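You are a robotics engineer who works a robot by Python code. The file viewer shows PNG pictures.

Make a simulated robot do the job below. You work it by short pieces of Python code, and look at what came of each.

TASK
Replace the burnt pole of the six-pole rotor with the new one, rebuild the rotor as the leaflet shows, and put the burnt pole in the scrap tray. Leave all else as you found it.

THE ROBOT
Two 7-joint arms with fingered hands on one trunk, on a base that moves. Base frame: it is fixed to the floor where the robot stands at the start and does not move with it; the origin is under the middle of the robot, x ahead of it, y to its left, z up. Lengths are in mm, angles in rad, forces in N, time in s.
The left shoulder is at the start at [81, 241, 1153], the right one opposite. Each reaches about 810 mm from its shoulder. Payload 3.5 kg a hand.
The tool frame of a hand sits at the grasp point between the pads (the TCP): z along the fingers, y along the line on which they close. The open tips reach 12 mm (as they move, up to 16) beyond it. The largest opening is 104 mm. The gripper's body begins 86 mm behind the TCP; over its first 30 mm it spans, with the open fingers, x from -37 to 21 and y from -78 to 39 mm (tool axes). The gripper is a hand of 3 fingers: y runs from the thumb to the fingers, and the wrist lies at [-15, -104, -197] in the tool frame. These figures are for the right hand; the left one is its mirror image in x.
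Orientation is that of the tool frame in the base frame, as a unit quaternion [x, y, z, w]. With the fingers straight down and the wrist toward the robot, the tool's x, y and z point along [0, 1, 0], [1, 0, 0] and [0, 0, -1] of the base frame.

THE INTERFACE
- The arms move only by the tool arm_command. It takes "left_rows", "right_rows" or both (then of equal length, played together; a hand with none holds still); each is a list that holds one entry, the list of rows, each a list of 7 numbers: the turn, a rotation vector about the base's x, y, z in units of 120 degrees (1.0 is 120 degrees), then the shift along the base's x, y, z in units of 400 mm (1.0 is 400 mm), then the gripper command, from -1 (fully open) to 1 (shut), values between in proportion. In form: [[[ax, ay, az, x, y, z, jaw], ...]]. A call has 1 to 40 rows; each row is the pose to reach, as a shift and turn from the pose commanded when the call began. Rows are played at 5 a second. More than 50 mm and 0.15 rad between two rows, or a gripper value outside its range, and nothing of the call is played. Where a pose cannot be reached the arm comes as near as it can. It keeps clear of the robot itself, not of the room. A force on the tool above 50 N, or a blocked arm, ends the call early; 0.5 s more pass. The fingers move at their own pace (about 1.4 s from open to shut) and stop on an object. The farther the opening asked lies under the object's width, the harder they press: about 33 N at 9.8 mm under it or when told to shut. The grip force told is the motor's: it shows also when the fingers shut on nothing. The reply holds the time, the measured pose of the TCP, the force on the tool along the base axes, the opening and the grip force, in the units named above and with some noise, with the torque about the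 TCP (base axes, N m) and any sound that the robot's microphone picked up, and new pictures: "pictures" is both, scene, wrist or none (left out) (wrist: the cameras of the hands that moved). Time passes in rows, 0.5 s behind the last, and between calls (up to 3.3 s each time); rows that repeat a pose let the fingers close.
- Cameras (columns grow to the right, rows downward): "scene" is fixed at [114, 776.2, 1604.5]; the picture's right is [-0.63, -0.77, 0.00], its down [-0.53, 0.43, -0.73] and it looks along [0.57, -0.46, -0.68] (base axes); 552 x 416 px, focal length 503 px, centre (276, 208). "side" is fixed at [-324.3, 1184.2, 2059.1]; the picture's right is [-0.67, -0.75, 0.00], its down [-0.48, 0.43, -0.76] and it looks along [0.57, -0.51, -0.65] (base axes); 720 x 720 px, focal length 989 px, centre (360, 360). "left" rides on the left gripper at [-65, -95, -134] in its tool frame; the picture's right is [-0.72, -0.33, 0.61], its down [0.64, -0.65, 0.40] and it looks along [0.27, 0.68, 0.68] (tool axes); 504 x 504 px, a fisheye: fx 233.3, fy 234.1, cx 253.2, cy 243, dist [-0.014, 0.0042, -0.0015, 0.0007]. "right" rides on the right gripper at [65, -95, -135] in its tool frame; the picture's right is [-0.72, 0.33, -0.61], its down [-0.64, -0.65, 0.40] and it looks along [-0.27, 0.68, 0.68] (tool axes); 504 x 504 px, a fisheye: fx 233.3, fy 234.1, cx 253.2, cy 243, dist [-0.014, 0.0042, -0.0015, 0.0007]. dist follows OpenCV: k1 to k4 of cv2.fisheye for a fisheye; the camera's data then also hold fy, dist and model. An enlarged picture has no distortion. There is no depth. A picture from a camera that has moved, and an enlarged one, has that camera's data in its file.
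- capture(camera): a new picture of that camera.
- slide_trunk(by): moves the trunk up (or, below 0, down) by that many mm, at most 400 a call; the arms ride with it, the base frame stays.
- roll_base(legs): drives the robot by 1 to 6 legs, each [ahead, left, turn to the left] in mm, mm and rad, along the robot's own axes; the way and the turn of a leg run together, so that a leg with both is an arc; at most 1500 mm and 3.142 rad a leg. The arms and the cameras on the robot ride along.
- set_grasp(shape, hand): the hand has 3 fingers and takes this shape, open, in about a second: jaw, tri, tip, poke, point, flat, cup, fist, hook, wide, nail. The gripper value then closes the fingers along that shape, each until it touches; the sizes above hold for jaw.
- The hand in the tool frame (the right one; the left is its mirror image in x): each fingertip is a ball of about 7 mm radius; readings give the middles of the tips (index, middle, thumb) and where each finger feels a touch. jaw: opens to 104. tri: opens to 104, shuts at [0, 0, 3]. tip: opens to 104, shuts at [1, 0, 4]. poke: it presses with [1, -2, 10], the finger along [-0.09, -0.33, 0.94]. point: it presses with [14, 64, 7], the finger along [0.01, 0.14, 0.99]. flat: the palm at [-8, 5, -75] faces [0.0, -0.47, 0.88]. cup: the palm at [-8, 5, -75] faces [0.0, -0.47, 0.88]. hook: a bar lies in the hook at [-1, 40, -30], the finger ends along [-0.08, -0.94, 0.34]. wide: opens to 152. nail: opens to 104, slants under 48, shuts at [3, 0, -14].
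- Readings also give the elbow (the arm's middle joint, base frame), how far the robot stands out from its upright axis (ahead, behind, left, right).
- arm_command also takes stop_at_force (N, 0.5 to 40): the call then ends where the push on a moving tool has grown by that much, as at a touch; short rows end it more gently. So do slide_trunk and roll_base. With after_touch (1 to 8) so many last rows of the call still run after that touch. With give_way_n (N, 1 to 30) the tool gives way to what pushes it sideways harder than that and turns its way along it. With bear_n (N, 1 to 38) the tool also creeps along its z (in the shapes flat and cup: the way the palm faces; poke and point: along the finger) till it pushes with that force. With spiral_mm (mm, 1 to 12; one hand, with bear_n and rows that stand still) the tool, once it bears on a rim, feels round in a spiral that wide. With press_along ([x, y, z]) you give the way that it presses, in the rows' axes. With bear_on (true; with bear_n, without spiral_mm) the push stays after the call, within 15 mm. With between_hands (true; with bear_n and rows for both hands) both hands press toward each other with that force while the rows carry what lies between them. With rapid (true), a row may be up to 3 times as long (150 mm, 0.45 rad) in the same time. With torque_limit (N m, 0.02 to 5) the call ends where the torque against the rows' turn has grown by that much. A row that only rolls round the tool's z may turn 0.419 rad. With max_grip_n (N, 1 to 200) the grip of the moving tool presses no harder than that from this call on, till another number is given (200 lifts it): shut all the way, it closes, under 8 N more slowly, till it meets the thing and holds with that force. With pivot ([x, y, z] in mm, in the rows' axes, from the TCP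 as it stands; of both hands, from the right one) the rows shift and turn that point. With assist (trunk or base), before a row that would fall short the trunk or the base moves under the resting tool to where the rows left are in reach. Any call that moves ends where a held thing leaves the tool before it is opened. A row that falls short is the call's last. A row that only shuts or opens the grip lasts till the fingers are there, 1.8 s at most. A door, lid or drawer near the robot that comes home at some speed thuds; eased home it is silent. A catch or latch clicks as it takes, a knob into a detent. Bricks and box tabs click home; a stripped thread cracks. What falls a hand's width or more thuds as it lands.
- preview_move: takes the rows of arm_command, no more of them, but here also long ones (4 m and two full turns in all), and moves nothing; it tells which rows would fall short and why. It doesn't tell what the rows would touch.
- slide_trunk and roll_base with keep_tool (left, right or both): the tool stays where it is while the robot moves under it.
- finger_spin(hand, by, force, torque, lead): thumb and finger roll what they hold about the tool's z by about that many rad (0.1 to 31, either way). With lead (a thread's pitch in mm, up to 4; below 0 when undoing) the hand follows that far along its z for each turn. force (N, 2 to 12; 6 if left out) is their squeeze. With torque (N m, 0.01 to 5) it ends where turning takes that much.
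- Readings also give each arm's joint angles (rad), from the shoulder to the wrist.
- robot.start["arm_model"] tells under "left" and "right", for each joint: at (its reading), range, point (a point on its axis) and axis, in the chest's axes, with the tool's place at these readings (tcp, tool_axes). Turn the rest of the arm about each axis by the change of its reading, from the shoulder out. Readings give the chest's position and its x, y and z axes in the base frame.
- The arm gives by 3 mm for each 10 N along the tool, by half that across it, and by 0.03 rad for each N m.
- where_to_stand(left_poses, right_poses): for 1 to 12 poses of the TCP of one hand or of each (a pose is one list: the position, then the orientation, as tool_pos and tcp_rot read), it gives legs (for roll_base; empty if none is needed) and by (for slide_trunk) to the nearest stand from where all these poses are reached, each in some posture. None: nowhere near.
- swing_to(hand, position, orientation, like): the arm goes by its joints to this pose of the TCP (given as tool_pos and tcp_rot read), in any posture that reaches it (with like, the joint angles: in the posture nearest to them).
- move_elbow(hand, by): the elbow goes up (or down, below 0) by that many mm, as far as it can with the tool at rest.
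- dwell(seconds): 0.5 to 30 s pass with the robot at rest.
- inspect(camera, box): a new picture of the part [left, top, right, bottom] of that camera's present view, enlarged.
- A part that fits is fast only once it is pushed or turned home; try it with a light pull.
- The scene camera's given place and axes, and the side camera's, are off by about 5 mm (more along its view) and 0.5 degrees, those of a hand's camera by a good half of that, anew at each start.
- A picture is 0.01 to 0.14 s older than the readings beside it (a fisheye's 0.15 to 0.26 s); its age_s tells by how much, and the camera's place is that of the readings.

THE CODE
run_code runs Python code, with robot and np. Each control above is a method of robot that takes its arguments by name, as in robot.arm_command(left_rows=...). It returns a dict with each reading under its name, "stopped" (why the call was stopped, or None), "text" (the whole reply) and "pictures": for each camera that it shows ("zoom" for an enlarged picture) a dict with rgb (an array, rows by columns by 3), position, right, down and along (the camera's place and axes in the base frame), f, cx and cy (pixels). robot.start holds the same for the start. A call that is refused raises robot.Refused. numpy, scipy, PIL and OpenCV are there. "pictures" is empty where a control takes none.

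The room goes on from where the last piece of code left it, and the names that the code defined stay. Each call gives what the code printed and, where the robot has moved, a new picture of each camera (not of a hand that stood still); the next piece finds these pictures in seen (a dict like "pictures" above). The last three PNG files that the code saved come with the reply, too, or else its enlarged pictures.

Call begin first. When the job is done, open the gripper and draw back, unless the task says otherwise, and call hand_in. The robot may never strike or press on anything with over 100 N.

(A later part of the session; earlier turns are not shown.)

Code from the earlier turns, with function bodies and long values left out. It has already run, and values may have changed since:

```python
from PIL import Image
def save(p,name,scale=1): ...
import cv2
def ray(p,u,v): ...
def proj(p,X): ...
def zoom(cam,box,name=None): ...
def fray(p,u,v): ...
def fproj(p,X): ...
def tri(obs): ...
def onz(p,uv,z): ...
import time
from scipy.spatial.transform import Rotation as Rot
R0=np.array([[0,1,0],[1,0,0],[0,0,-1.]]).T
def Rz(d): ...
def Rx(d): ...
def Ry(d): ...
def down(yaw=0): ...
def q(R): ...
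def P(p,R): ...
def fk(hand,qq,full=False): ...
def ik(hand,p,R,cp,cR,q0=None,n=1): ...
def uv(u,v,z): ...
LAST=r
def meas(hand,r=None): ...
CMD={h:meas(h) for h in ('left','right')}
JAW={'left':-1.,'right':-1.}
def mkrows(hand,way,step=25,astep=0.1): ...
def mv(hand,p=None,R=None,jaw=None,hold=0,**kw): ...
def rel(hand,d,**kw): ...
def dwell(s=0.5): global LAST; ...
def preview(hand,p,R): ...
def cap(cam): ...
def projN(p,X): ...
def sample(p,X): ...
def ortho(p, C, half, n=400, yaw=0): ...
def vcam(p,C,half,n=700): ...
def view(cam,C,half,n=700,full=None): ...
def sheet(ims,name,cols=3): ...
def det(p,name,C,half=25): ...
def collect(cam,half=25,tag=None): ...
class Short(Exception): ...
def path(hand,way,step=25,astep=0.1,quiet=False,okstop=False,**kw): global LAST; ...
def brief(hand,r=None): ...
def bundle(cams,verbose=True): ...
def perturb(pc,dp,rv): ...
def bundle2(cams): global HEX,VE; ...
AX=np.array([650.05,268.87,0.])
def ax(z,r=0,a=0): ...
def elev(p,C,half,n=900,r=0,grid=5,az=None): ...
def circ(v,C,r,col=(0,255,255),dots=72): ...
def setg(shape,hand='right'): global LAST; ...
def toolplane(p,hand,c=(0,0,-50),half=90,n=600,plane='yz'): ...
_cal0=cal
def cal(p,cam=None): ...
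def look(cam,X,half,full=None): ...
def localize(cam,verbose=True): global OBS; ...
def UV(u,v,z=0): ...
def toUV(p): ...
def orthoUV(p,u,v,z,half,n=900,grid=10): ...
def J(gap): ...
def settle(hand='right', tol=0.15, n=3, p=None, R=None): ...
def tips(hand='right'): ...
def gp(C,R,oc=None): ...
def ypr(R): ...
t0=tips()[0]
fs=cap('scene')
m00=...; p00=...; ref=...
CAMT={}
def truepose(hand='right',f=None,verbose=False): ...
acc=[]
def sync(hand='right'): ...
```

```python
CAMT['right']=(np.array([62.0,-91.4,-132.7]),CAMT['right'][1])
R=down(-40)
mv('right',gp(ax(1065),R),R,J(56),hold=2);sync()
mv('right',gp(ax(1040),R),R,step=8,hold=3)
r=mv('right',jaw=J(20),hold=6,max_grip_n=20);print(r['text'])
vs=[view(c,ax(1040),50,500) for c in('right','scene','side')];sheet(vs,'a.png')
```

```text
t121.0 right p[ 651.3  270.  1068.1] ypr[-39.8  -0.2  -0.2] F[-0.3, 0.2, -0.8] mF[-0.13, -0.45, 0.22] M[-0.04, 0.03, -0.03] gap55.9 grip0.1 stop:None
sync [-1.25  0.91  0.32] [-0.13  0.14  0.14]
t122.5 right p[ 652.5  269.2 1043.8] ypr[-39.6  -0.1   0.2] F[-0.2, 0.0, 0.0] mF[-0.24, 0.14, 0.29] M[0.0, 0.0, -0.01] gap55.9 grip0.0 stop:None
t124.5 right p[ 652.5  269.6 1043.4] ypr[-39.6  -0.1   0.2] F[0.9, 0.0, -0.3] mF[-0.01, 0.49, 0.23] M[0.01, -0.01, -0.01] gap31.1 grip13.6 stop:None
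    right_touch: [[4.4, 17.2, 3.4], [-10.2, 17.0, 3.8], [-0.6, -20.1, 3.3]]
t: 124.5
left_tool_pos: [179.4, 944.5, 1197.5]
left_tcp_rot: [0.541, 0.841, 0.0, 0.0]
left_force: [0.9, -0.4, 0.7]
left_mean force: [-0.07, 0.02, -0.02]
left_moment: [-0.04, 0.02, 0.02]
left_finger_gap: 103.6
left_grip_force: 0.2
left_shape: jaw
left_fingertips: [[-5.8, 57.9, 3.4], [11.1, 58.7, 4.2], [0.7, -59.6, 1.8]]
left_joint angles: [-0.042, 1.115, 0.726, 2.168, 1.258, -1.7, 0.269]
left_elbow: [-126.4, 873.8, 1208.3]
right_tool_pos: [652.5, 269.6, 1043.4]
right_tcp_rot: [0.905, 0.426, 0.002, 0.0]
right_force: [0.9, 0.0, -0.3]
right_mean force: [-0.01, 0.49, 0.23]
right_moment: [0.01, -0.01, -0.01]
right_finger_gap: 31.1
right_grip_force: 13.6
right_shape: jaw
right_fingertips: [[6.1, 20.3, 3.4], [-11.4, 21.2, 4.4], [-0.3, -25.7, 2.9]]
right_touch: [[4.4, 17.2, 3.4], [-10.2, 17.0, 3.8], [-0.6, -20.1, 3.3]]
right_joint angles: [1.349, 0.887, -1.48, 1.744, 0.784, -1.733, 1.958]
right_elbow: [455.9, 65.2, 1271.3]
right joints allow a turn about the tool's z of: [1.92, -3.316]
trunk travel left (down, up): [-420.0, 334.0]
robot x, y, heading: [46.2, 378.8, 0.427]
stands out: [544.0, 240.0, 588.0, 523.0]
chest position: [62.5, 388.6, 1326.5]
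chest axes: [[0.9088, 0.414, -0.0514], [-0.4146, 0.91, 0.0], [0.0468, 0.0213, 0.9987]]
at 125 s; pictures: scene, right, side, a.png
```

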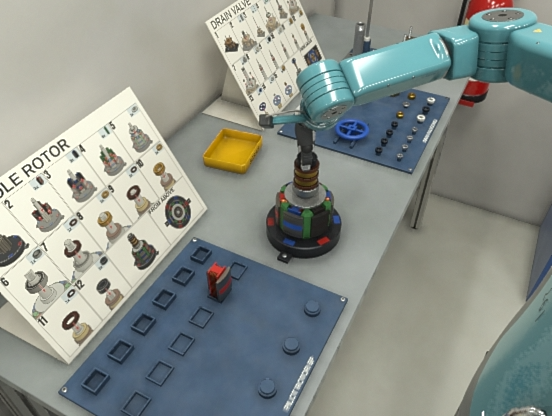

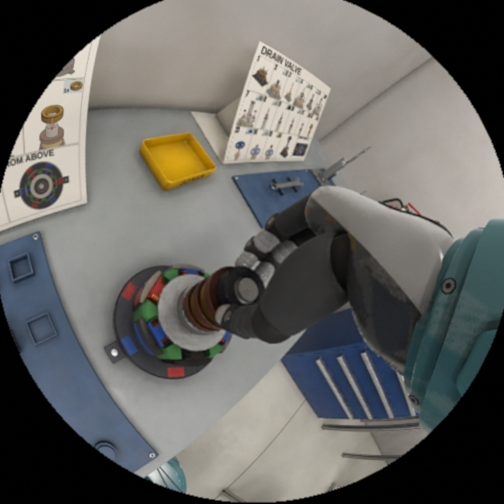

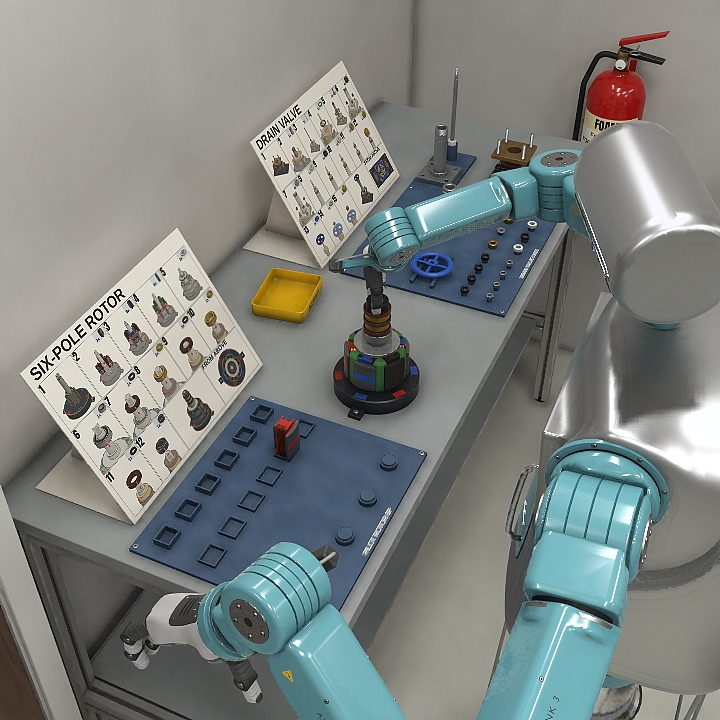

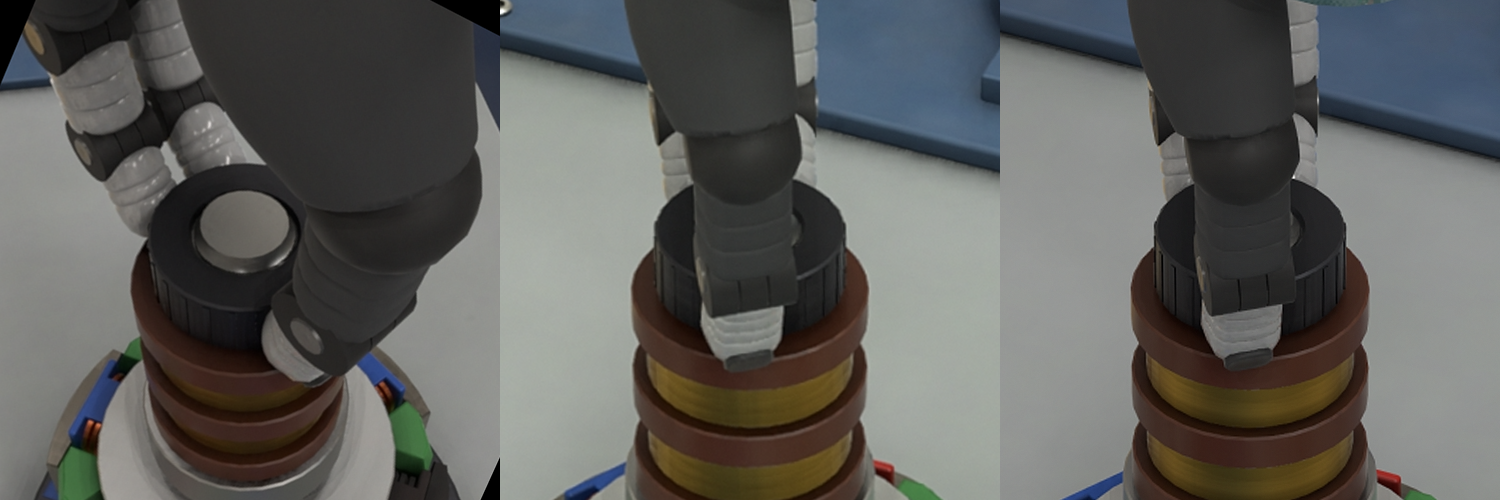

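```python
mv('right',jaw=1.0,hold=4,max_grip_n=30)
for y in (-38,-36,-34,-32,-30,-27,-24,-20,-15,-10):
    R=down(y);mv('right',gp(ax(1040),R),R,hold=2,quiet=True);print(y,ypr(meas('right')[1]).round(1),LAST['right_mean force'],LAST['right_moment'],LAST['right_grip_force'],LAST['right_fingertips'],[l for l in LAST['text'].split('\n') if 'sound' in l or 'hear' in l])
vs=[view(c,ax(1040),50,500) for c in('right','scene','side')];sheet(vs,'a.png')
```

```text
t125.7 right p[ 652.6  269.7 1043.4] ypr[-39.6  -0.1   0.2] F[1.0, 0.8, 1.3] mF[0.79, 0.72, 0.15] M[0.01, -0.01, 0.01] gap29.6 grip21.1 stop:None
    right_touch: [[5.7, 15.0, 2.7], [-10.1, 15.9, 4.0], [-1.7, -20.0, 3.1]]
-38 [-38.4  -0.    0.4] [0.96, 1.5, 0.17] [-0.03, -0.02, -0.13] 29.9 [[6.6, 19.9, 5.1], [-11.4, 21.2, 4.4], [0.8, -24.8, 1.9]] []
-36 [-36.5  -0.1  -0.1] [-1.83, 1.6, 0.02] [-0.02, 0.05, -0.22] 30.2 [[6.6, 19.9, 5.1], [-9.7, 21.6, 3.8], [1.1, -24.3, 2.7]] []
-34 [-34.5  -0.1  -0.1] [-0.25, 0.16, 0.06] [0.0, 0.02, -0.26] 29.7 [[6.6, 19.9, 5.1], [-11.2, 20.1, 3.3], [2.6, -24.3, 3.4]] []
-32 [-32.5   0.    0. ] [-2.7, 0.24, 0.2] [0.03, -0.02, -0.39] 30.6 [[6.6, 19.9, 5.1], [-11.2, 20.1, 3.3], [2.6, -24.3, 3.4]] []
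-30 [-30.5   0.1  -0.1] [-2.97, 1.7, -0.07] [0.01, 0.02, -0.37] 29.5 [[6.6, 19.9, 5.1], [-11.2, 20.1, 3.3], [2.6, -24.3, 3.4]] []
-27 [-27.7   0.    0. ] [-1.1, 0.85, 0.05] [0.02, -0.04, -0.33] 30.4 [[6.6, 19.9, 5.1], [-11.2, 20.1, 3.3], [2.0, -23.6, 3.1]] []
-24 [-24.7  -0.1  -0.1] [-2.69, 2.7, 0.61] [0.0, -0.01, -0.31] 30.2 [[6.6, 19.9, 5.1], [-11.2, 20.1, 3.3], [0.4, -24.2, 3.4]] []
-20 [-19.7  -0.2   0.5] [0.35, 7.49, -0.05] [0.0, -0.13, 0.02] 30.1 [[6.8, 17.3, 2.7], [-9.9, 22.2, 3.8], [-8.0, -24.1, 2.4]] []
-15 [-15.   -0.2   0.4] [1.35, 6.76, -0.08] [0.03, 0.02, 0.03] 29.6 [[6.1, 18.5, 2.7], [-10.1, 20.9, 3.7], [-3.7, -24.9, 2.9]] []
-10 [-9.9  0.   0.3] [-0.52, 4.57, 0.4] [0.02, -0.01, 0.04] 29.8 [[6.1, 18.5, 2.7], [-10.1, 19.5, 3.7], [-1.1, -25.3, 3.0]] []
at 134 s; pictures: scene, right, side, a.png
```

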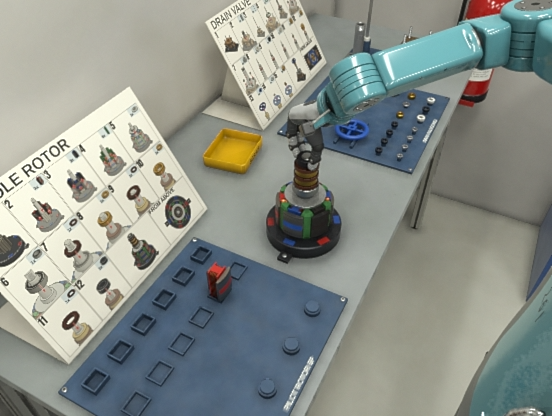

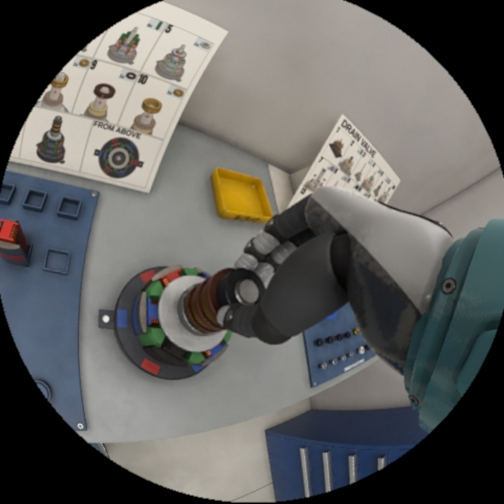

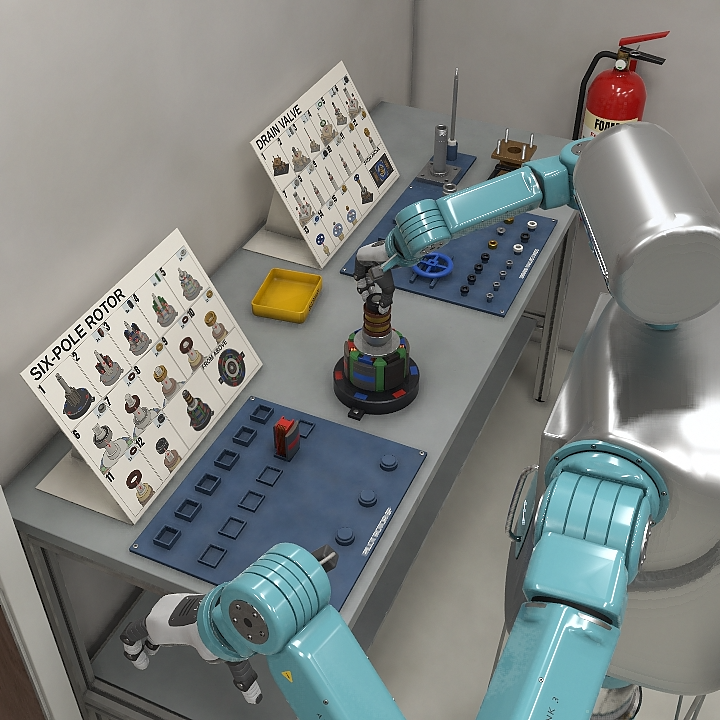

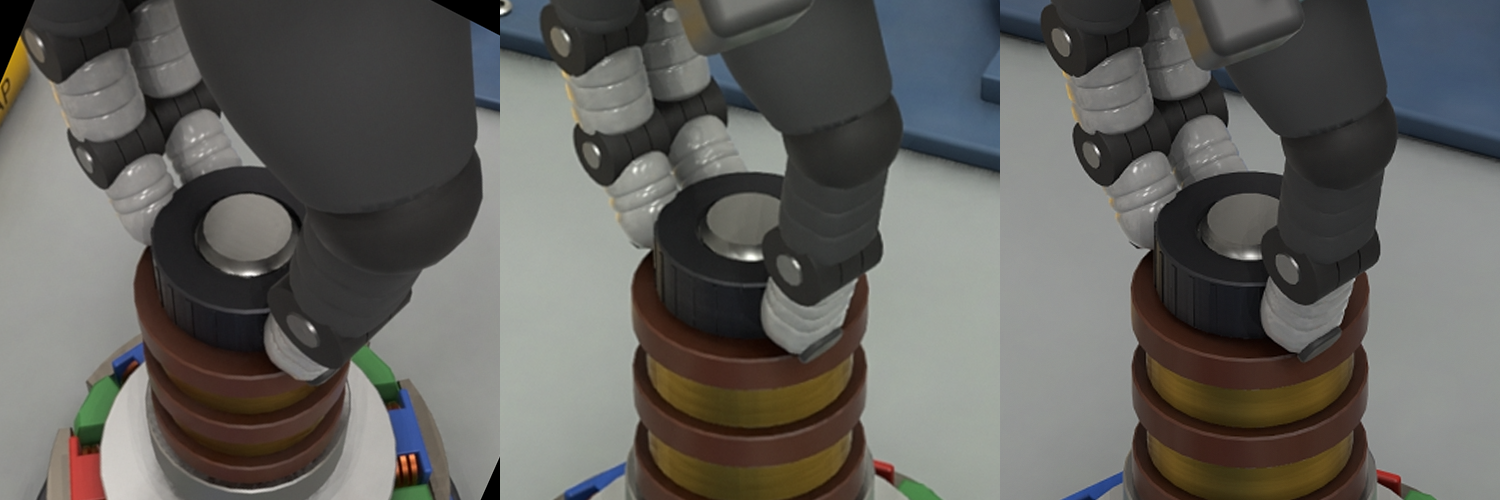

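```python
def arc(y0,y1,z0,z1,jaw,dy=7.5,oc=None,C=None):
    n=max(1,int(np.ceil(abs(y1-y0)/dy)));C=AX if C is None else C
    return [(gp(C+[0,0,z0+(z1-z0)*i/n],down(y0+(y1-y0)*i/n),oc),down(y0+(y1-y0)*i/n),jaw,1) for i in range(1,n+1)]
def snd(): return [l for l in LAST['text'].split('\n') if not l.startswith(('t:','left','right_','trunk','robot x','stands','chest','right joints'))]
def stroke(ycur,y0,y1,z,pitch,g=12,**kw):
    mv('right',jaw=J(52),hold=3,quiet=True)
    if ycur!=y0: w=arc(ycur,y0,z,z,J(52));path('right',w+[w[-1][:3]+(2,)],quiet=True)
    mv('right',jaw=J(15),hold=5,max_grip_n=g,quiet=True);f0=LAST['right_mean force']
    z1=z+pitch*(y1-y0)/360;w=arc(y0,y1,z,z1,J(15));path('right',w+[w[-1][:3]+(3,)],quiet=True,**kw)
    print(f"z{z1:.2f} F0{f0} F{LAST.get('right_mean force')} M{LAST['right_moment']} gap{LAST['right_finger_gap']} g{LAST['right_grip_force']} tips{LAST['right_fingertips']}",snd())
    return z1
z=1040.1;yc=-10
for k in range(3):
    z=stroke(yc,-40,80,z,2.0);yc=80
mv('right',jaw=J(56),hold=3,quiet=True)
w=arc(80,30,z,z,J(56));path('right',w+[w[-1][:3]+(2,)])
ps=look('side',ax(1040),35)
Image.fromarray(elev(ps,ax(1040),25,700,r=19,grid=2)).save('a.png')
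```

```text
z1040.77 F0[-0.73, 0.41, 0.25] F[-4.99, 0.07, -0.02] M[0.03, 0.01, -0.05] gap31.6 g11.6 tips[[5.1, 20.7, 4.1], [-9.9, 21.8, 4.4], [-0.6, -24.2, 2.9]] []
z1041.43 F0[-1.44, 1.25, 0.17] F[-4.08, 0.62, -0.12] M[0.05, 0.04, -0.03] gap30.3 g11.8 tips[[6.4, 21.0, 3.7], [-10.1, 20.7, 3.5], [-0.5, -24.7, 3.3]] []
z1042.10 F0[-0.95, 1.15, 0.24] F[-5.99, 1.62, 0.09] M[0.06, -0.04, -0.03] gap31.2 g11.4 tips[[7.4, 20.0, 4.4], [-10.8, 21.5, 3.2], [0.9, -23.2, 3.3]] []
t172.4 right p[ 652.1  269.7 1046.4] ypr[30.3 -0.1  0.2] F[0.4, 0.1, 0.4] mF[-0.02, -0.29, 0.02] M[0.01, -0.04, 0.0] gap55.6 grip0.2 stop:None
at 172 s; pictures: scene, right, side, a.png
```

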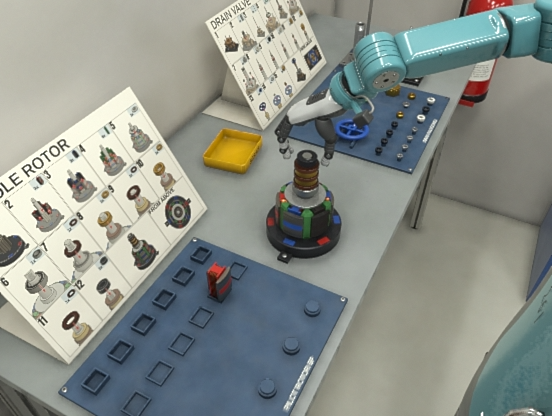

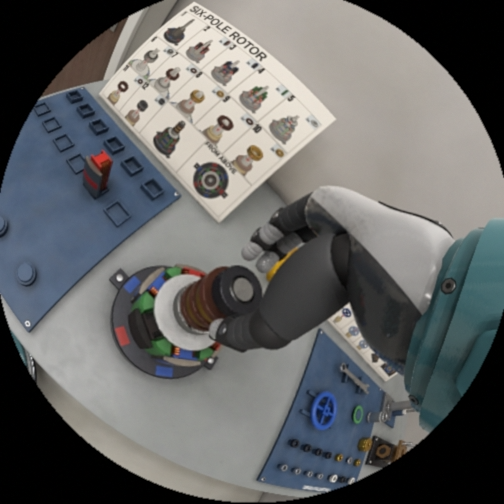

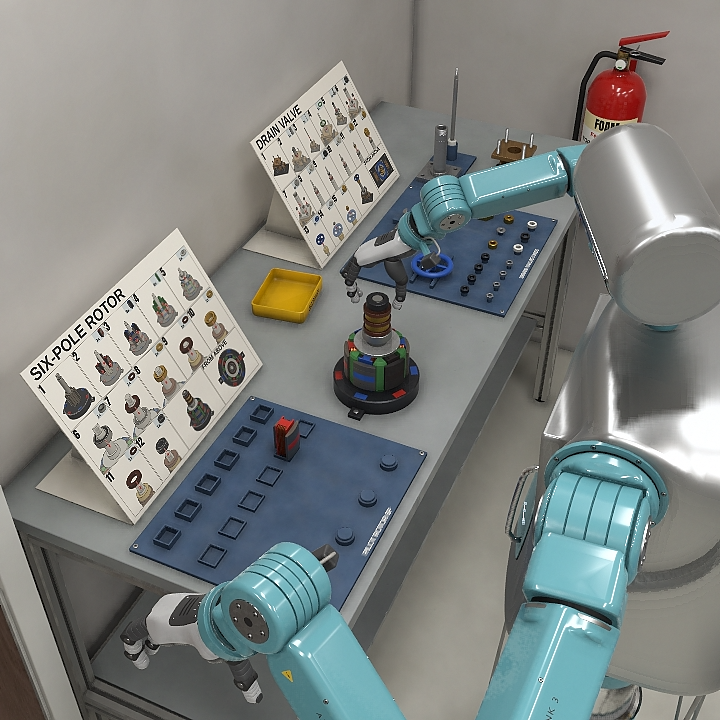

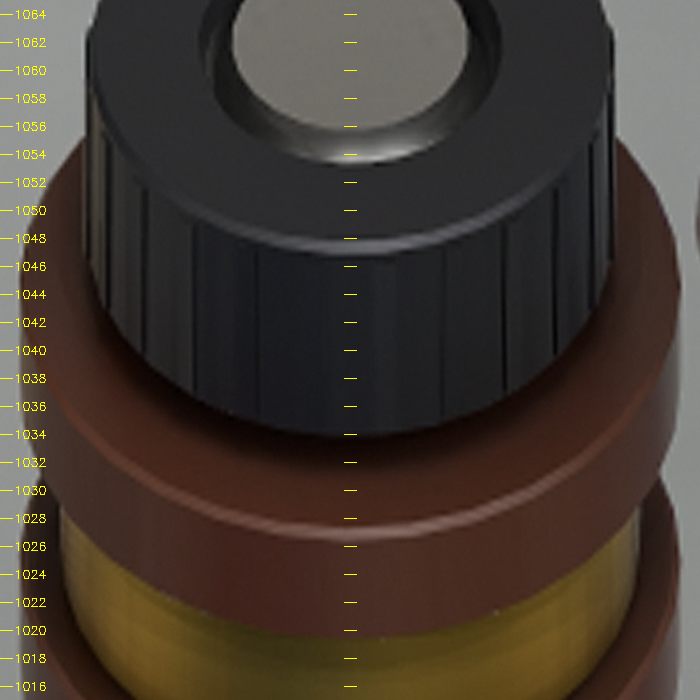

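```python
t_=time.time()
z=1041.6
mv('right',gp(ax(z+3),down(30)),down(30),hold=2,quiet=True);sync();mv('right',gp(ax(z),down(30)),down(30),hold=1,quiet=True)
yc=30;turns=1.06;off=False
def pulltest():
    f0=LAST['right_mean force'][2];rel('right',[0,0,1.6],hold=3,quiet=True);f=LAST['right_mean force'][2]
    print('   pull',f0,f);return f>-1.5
for k in range(8):
    z=stroke(yc,-60,90,z,1.5);yc=90;turns+=150/360
    if pulltest(): off=True;break
    rel('right',[0,0,-1.6],quiet=True)
print(turns,off,time.time()-t_)
ps=look('side',ax(1045),35)
Image.fromarray(elev(ps,ax(1045),25,700,r=19,grid=2)).save('a.png')
```

```text
sync [ 1.53 -1.05 -0.3 ] [0.26 0.04 0.31]
z1042.22 F0[0.21, -0.2, 0.05] F[0.18, -2.79, 0.44] M[-0.04, -0.01, -0.03] gap30.8 g12.7 tips[[6.0, 21.0, 4.0], [-10.8, 22.0, 3.7], [-0.5, -24.8, 2.9]] []
   pull 0.44 -3.98
z1042.85 F0[0.84, -0.34, 0.01] F[-1.0, -3.39, -0.63] M[-0.04, 0.02, -0.04] gap31.6 g12.1 tips[[6.3, 21.0, 4.3], [-10.9, 21.3, 2.8], [0.6, -25.2, 3.0]] []
   pull -0.63 -3.66
z1043.47 F0[-0.24, 0.18, 0.1] F[-1.36, -3.53, -0.03] M[-0.03, 0.0, -0.05] gap30.3 g12.3 tips[[6.5, 20.9, 3.7], [-10.5, 21.2, 4.1], [1.1, -24.0, 3.2]] []
   pull -0.03 -4.01
z1044.10 F0[0.7, -0.2, 0.01] F[-3.02, -2.44, 0.07] M[0.0, 0.0, -0.04] gap30.1 g11.6 tips[[6.5, 20.9, 4.6], [-10.7, 20.8, 4.2], [0.8, -25.5, 3.1]] []
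   pull 0.07 -1.93
z1044.72 F0[0.76, -0.44, 0.06] F[-3.1, -2.24, 0.02] M[-0.05, 0.01, -0.08] gap29.9 g12.2 tips[[5.8, 20.7, 4.6], [-10.5, 20.9, 4.5], [-0.1, -24.0, 3.3]] []
   pull 0.02 -3.05
z1045.35 F0[0.0, -0.16, 0.13] F[-2.41, -2.45, 0.02] M[-0.02, 0.0, -0.08] gap30.3 g12.0 tips[[5.4, 21.3, 5.0], [-11.0, 21.5, 4.2], [-0.6, -24.8, 3.7]] []
   pull 0.02 -2.09
z1045.97 F0[0.23, -0.8, 0.25] F[1.58, -2.57, 0.54] M[-0.07, 0.01, -0.01] gap28.2 g12.3 tips[[7.2, 19.3, 3.9], [-11.0, 20.5, 3.9], [0.9, -24.9, 2.5]] []
   pull 0.54 -1.94
z1046.60 F0[0.35, -0.01, 0.07] F[-2.98, -1.86, 0.1] M[-0.03, 0.02, 0.03] gap26.7 g12.1 tips[[6.2, 20.5, 4.9], [-11.5, 22.2, 3.8], [0.3, -24.4, 3.9]] []
   pull 0.1 -1.27
4.393333333333333 True 132.07290267944336
at 287 s; pictures: scene, right, side, a.png
```

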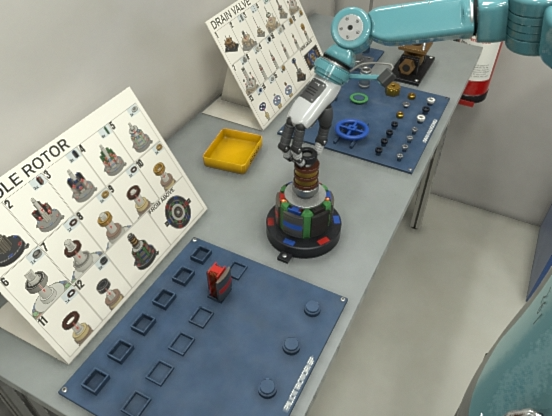

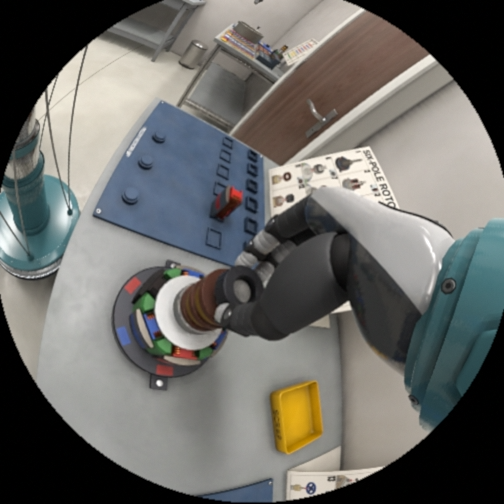

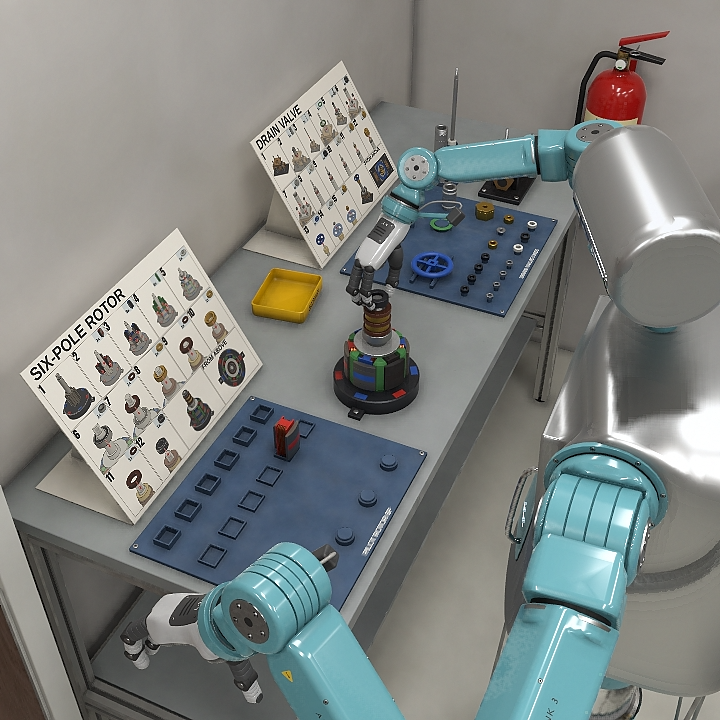

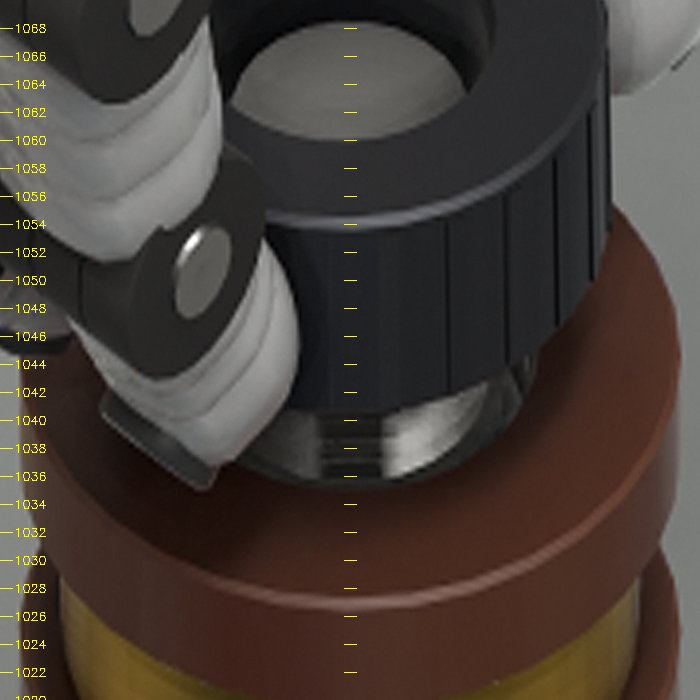

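```python
rel('right',[0,0,2],hold=3)
ps=look('side',ax(1045),35)
Image.fromarray(elev(ps,ax(1045),25,700,r=19,grid=2)).save('a.png')
```

```text
t288.3 right p[ 648.2  268.5 1052.8] ypr[89.9  0.   0.2] F[-0.8, -1.0, -1.2] mF[-1.23, -0.69, -1.55] M[0.0, 0.0, -0.03] gap27.6 grip12.3 stop:None
    right_touch: [[5.0, 16.9, 3.5], [-8.1, 18.3, 3.6], [-0.1, -19.7, 3.3]]
at 288 s; pictures: scene, side, a.png
```

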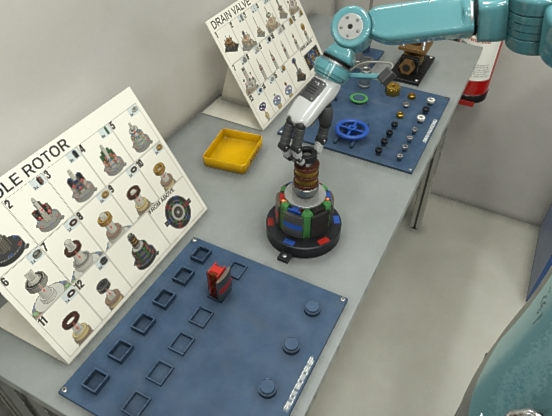

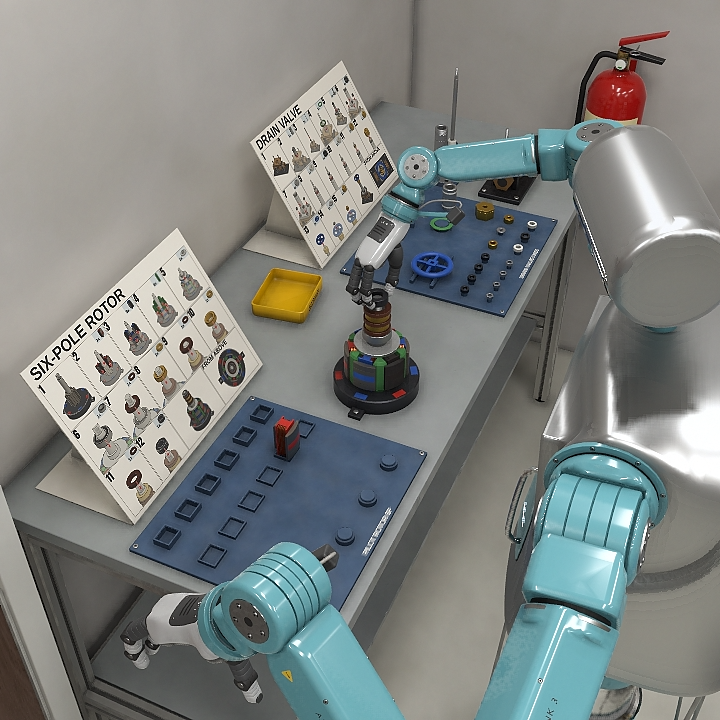

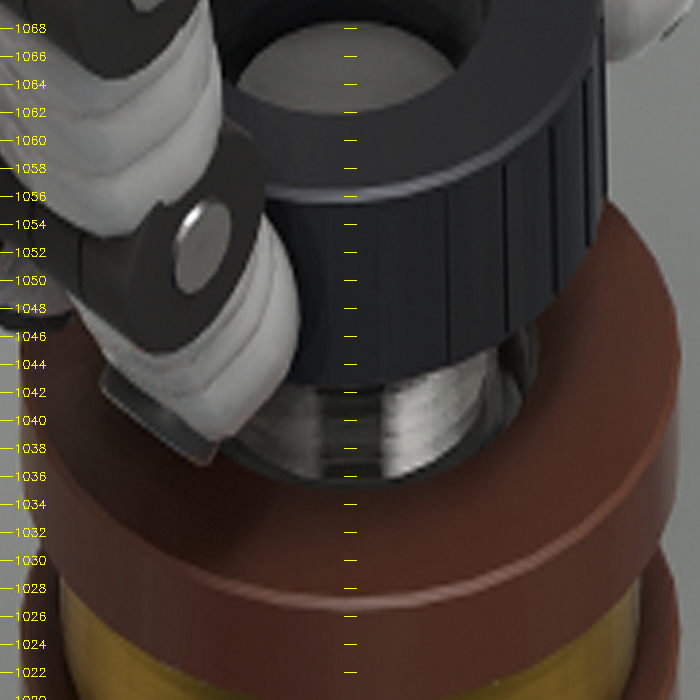

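```python
rel('right',[0,0,14],step=3,hold=2)
R=down(24)
mv('right',gp(ax(1085),R),R,hold=1,quiet=True)
mv('right',gp(UV(695,140,1085),R),R,quiet=True)
mv('right',gp(UV(695,140,885),R),R,hold=3);sync()
vs=[view(c,UV(695,140,878),45,500) for c in('right','scene','side')];sheet(vs,'a.png')
```

```text
t289.8 right p[ 649.3  269.6 1068.3] ypr[89.9  0.   0.2] F[0.3, 0.3, -0.5] mF[-0.3, 0.13, -0.32] M[0.04, -0.02, 0.03] gap27.8 grip11.6 stop:None
    right_touch: [[5.4, 16.9, 4.1], [-9.2, 17.9, 4.5], [-1.3, -19.0, 2.7]]
t296.8 right p[583.3 407.5 888.6] ypr[23.7  0.1  0.1] F[-0.1, 0.0, -0.5] mF[-0.01, 0.21, -1.11] M[0.01, -0.01, 0.01] gap27.5 grip11.8 stop:None
    right_touch: [[5.4, 17.4, 4.3], [-9.2, 18.6, 3.4], [0.1, -19.5, 4.0]]
sync [ 0.01  0.44 -0.53] [ 0.07  0.24 -0.29]
at 297 s; pictures: scene, right, side, a.png
```

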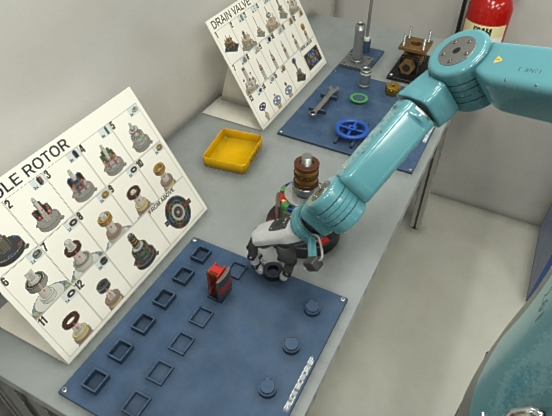

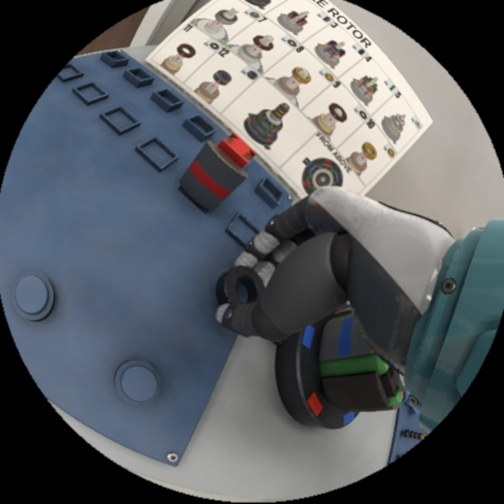

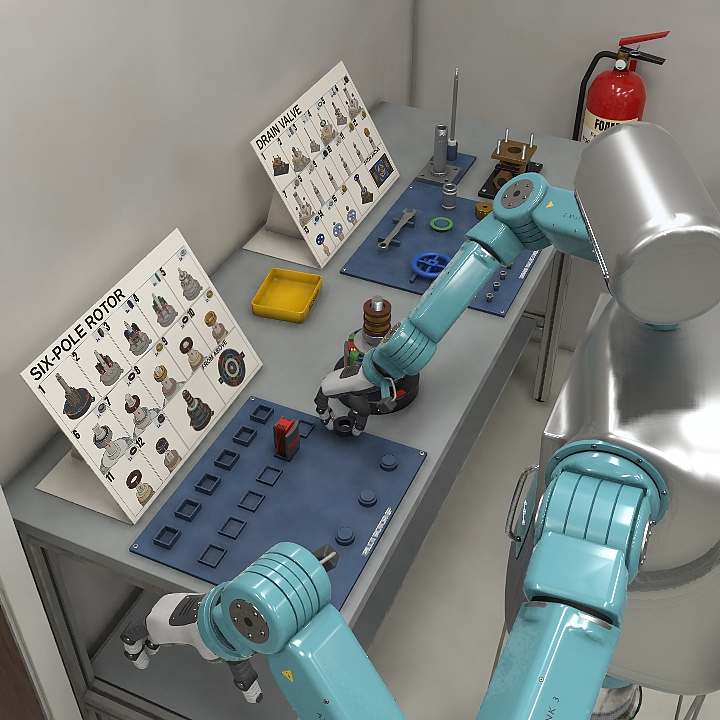

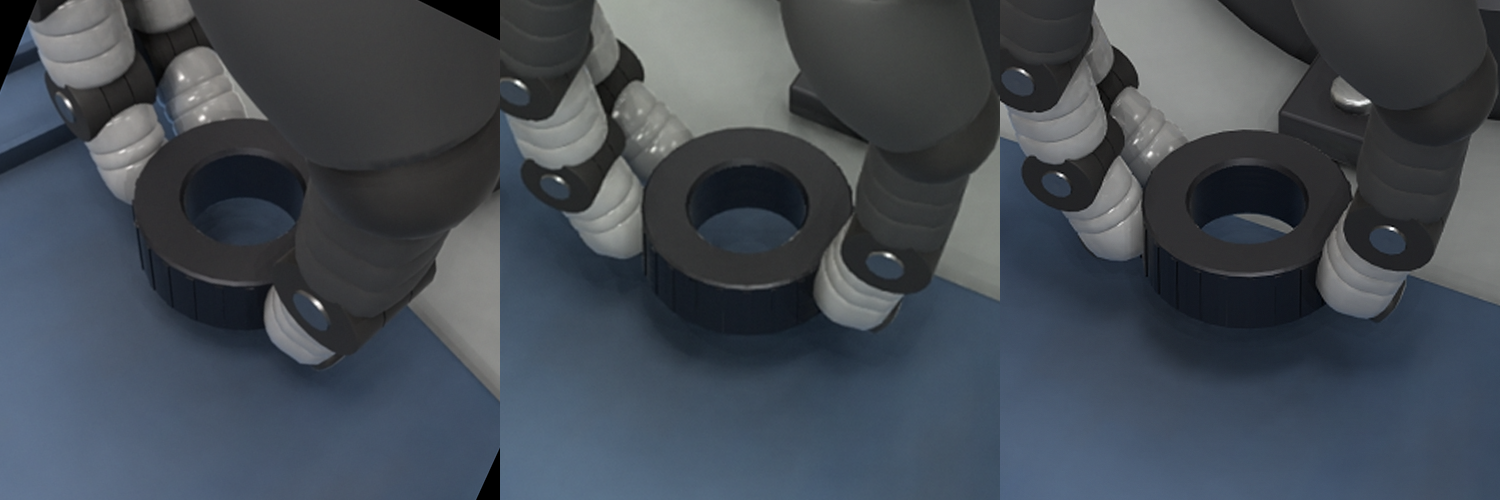

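```python
def MF(hand='right'): return np.array(LAST[hand+'_mean force'])
def creep(dzmax,thr=2.0,step=1.0,hand='right',d=(0,0,-1),verbose=True):
    d=np.array(d,float);log=[];dwell(0.6);f0=MF(hand);s=0;hit=False
    while s<dzmax-1e-6:
        rel(hand,d*step,hold=3,quiet=True);s+=step;f=MF(hand)-f0;log.append((round(float(CMD[hand][0][2]),1),f.round(1).tolist()))
        if -f@d>thr: hit=True;break
    if verbose: print('creep',hit,'f0',f0,log,snd())
    return hit
R=down(24)
mv('right',gp(UV(695,140,869),R),R,step=5,hold=1,quiet=True)
creep(7)
mv('right',jaw=J(52),hold=4)
rel('right',[0,0,40],step=10,hold=2)
vs=[view(c,UV(695,140,868),45,500) for c in('right','scene')]+[view('scene',ax(1030),45,500)];sheet(vs,'a.png')
```

```text
creep True f0 [ 0.1   0.   -0.63] [(871.5, [-0.1, -0.1, -0.1]), (870.5, [-0.2, -0.4, -0.1]), (869.5, [-0.2, -0.0, 0.1]), (868.5, [-0.0, -0.5, 2.9])] []
t304.3 right p[582.9 406.3 869.8] ypr[23.7 -0.1  0.1] F[-0.4, -0.3, 1.8] mF[0.0, -0.34, 2.16] M[0.02, -0.07, -0.06] gap52.4 grip0.1 stop:None
    right_touch: [[10.4, 35.6, 12.1], [-6.6, 32.8, 12.5], -]
t305.6 right p[580.9 405.1 909.7] ypr[23.7  0.1  0.1] F[-0.3, 0.0, 0.3] mF[-0.56, -0.06, -0.04] M[0.05, 0.0, 0.02] gap52.4 grip0.1 stop:None
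at 306 s; pictures: scene, right, side, a.png
```

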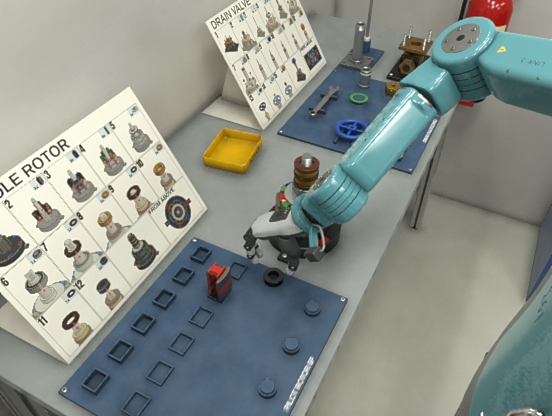

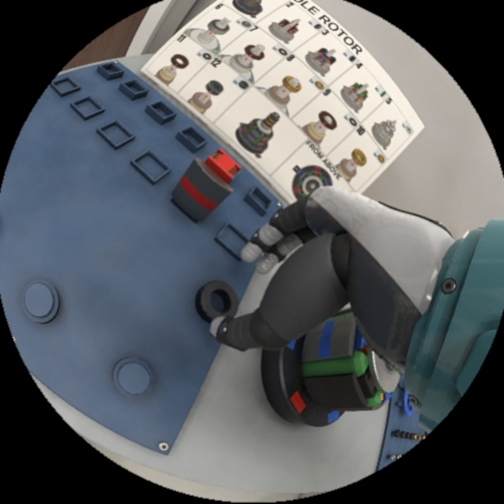

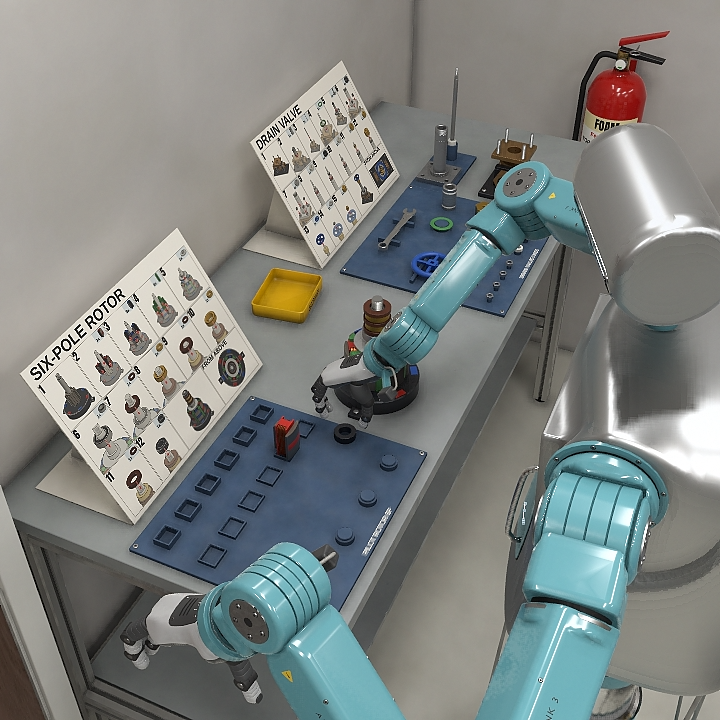

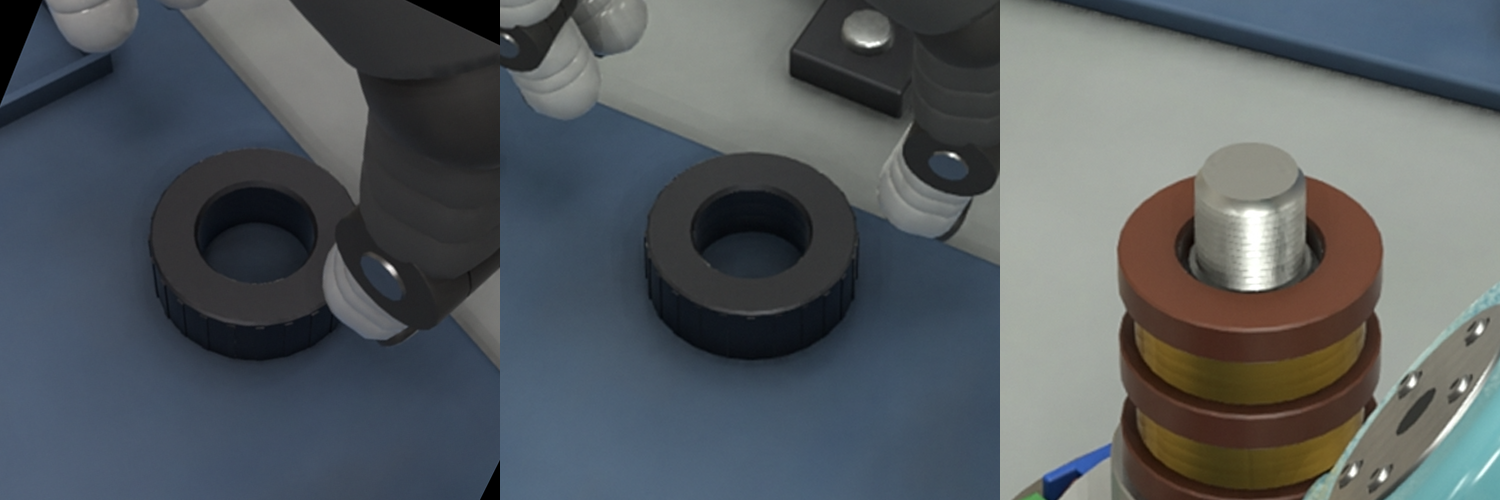

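```python
R24=down(24)
def go(C,R=None,zsafe=1085,jaw=None,oc=None,hold=2,step=25):
    # up, across, down: C is the grip centre
    R=R24 if R is None else R;p0,Ra=CMD['right'];j=JAW['right'] if jaw is None else jaw;p1=gp(C,R,oc)
    zs=max(zsafe,p0[2],p1[2])
    if zs-p0[2]>0.5: mv('right',[p0[0],p0[1],zs],quiet=True,step=step)
    mv('right',[p1[0],p1[1],zs],R,j,quiet=True,step=step,hold=0 if zs-p1[2]>0.5 else hold)
    if zs-p1[2]>0.5: mv('right',p1,quiet=True,hold=hold,step=step)
def grip(dia,g=10):
    mv('right',jaw=J(dia-22),hold=6,max_grip_n=g);print('   tips',LAST['right_fingertips'])
def slide(z,step=4,fmax=8,oc=None):
    r=mv('right',gp(ax(z),CMD['right'][1],oc),step=step,hold=3,stop_at_force=fmax)
    if r['stopped']: raise Short(r['stopped'])
def trio(C,half=45,name='a.png',f=None):
    vs=[view('right',C,half,500,f),view('scene',C,half,500),view('side',C,half,500)];sheet(vs,name);return vs
go(ax(1062),jaw=J(66));sync()
mv('right',gp(ax(1027.5),R24),R24,step=10,hold=2,quiet=True)
grip(48);trio(ax(1028),name='a.png')
slide(1066);trio(ax(1060),name='b.png');
```

```text
sync [-0.46 -1.38  0.88] [ 0.02  0.12 -0.28]
t313.9 right p[ 649.9  271.  1030.2] ypr[24.1 -0.  -0.3] F[-0.3, 0.3, -0.1] mF[-0.29, -0.07, 0.01] M[-0.03, 0.02, -0.01] gap40.8 grip10.0 stop:None
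    right_touch: [[3.9, 21.8, 3.9], [-9.4, 21.8, 3.3], [-1.3, -23.4, 2.6]]
   tips [[5.8, 27.1, 3.8], [-10.6, 27.2, 4.5], [-0.5, -29.4, 2.6]]
t316.7 right p[ 650.4  271.3 1069. ] ypr[24.1 -0.  -0.3] F[0.0, 0.0, 0.3] mF[-0.28, 0.23, -0.26] M[-0.01, -0.02, -0.04] gap40.0 grip10.1 stop:None
    right_touch: [[4.0, 23.2, 4.6], [-10.9, 22.9, 3.8], [-0.4, -24.1, 2.5]]
at 317 s; pictures: scene, right, side, a.png, b.png
```

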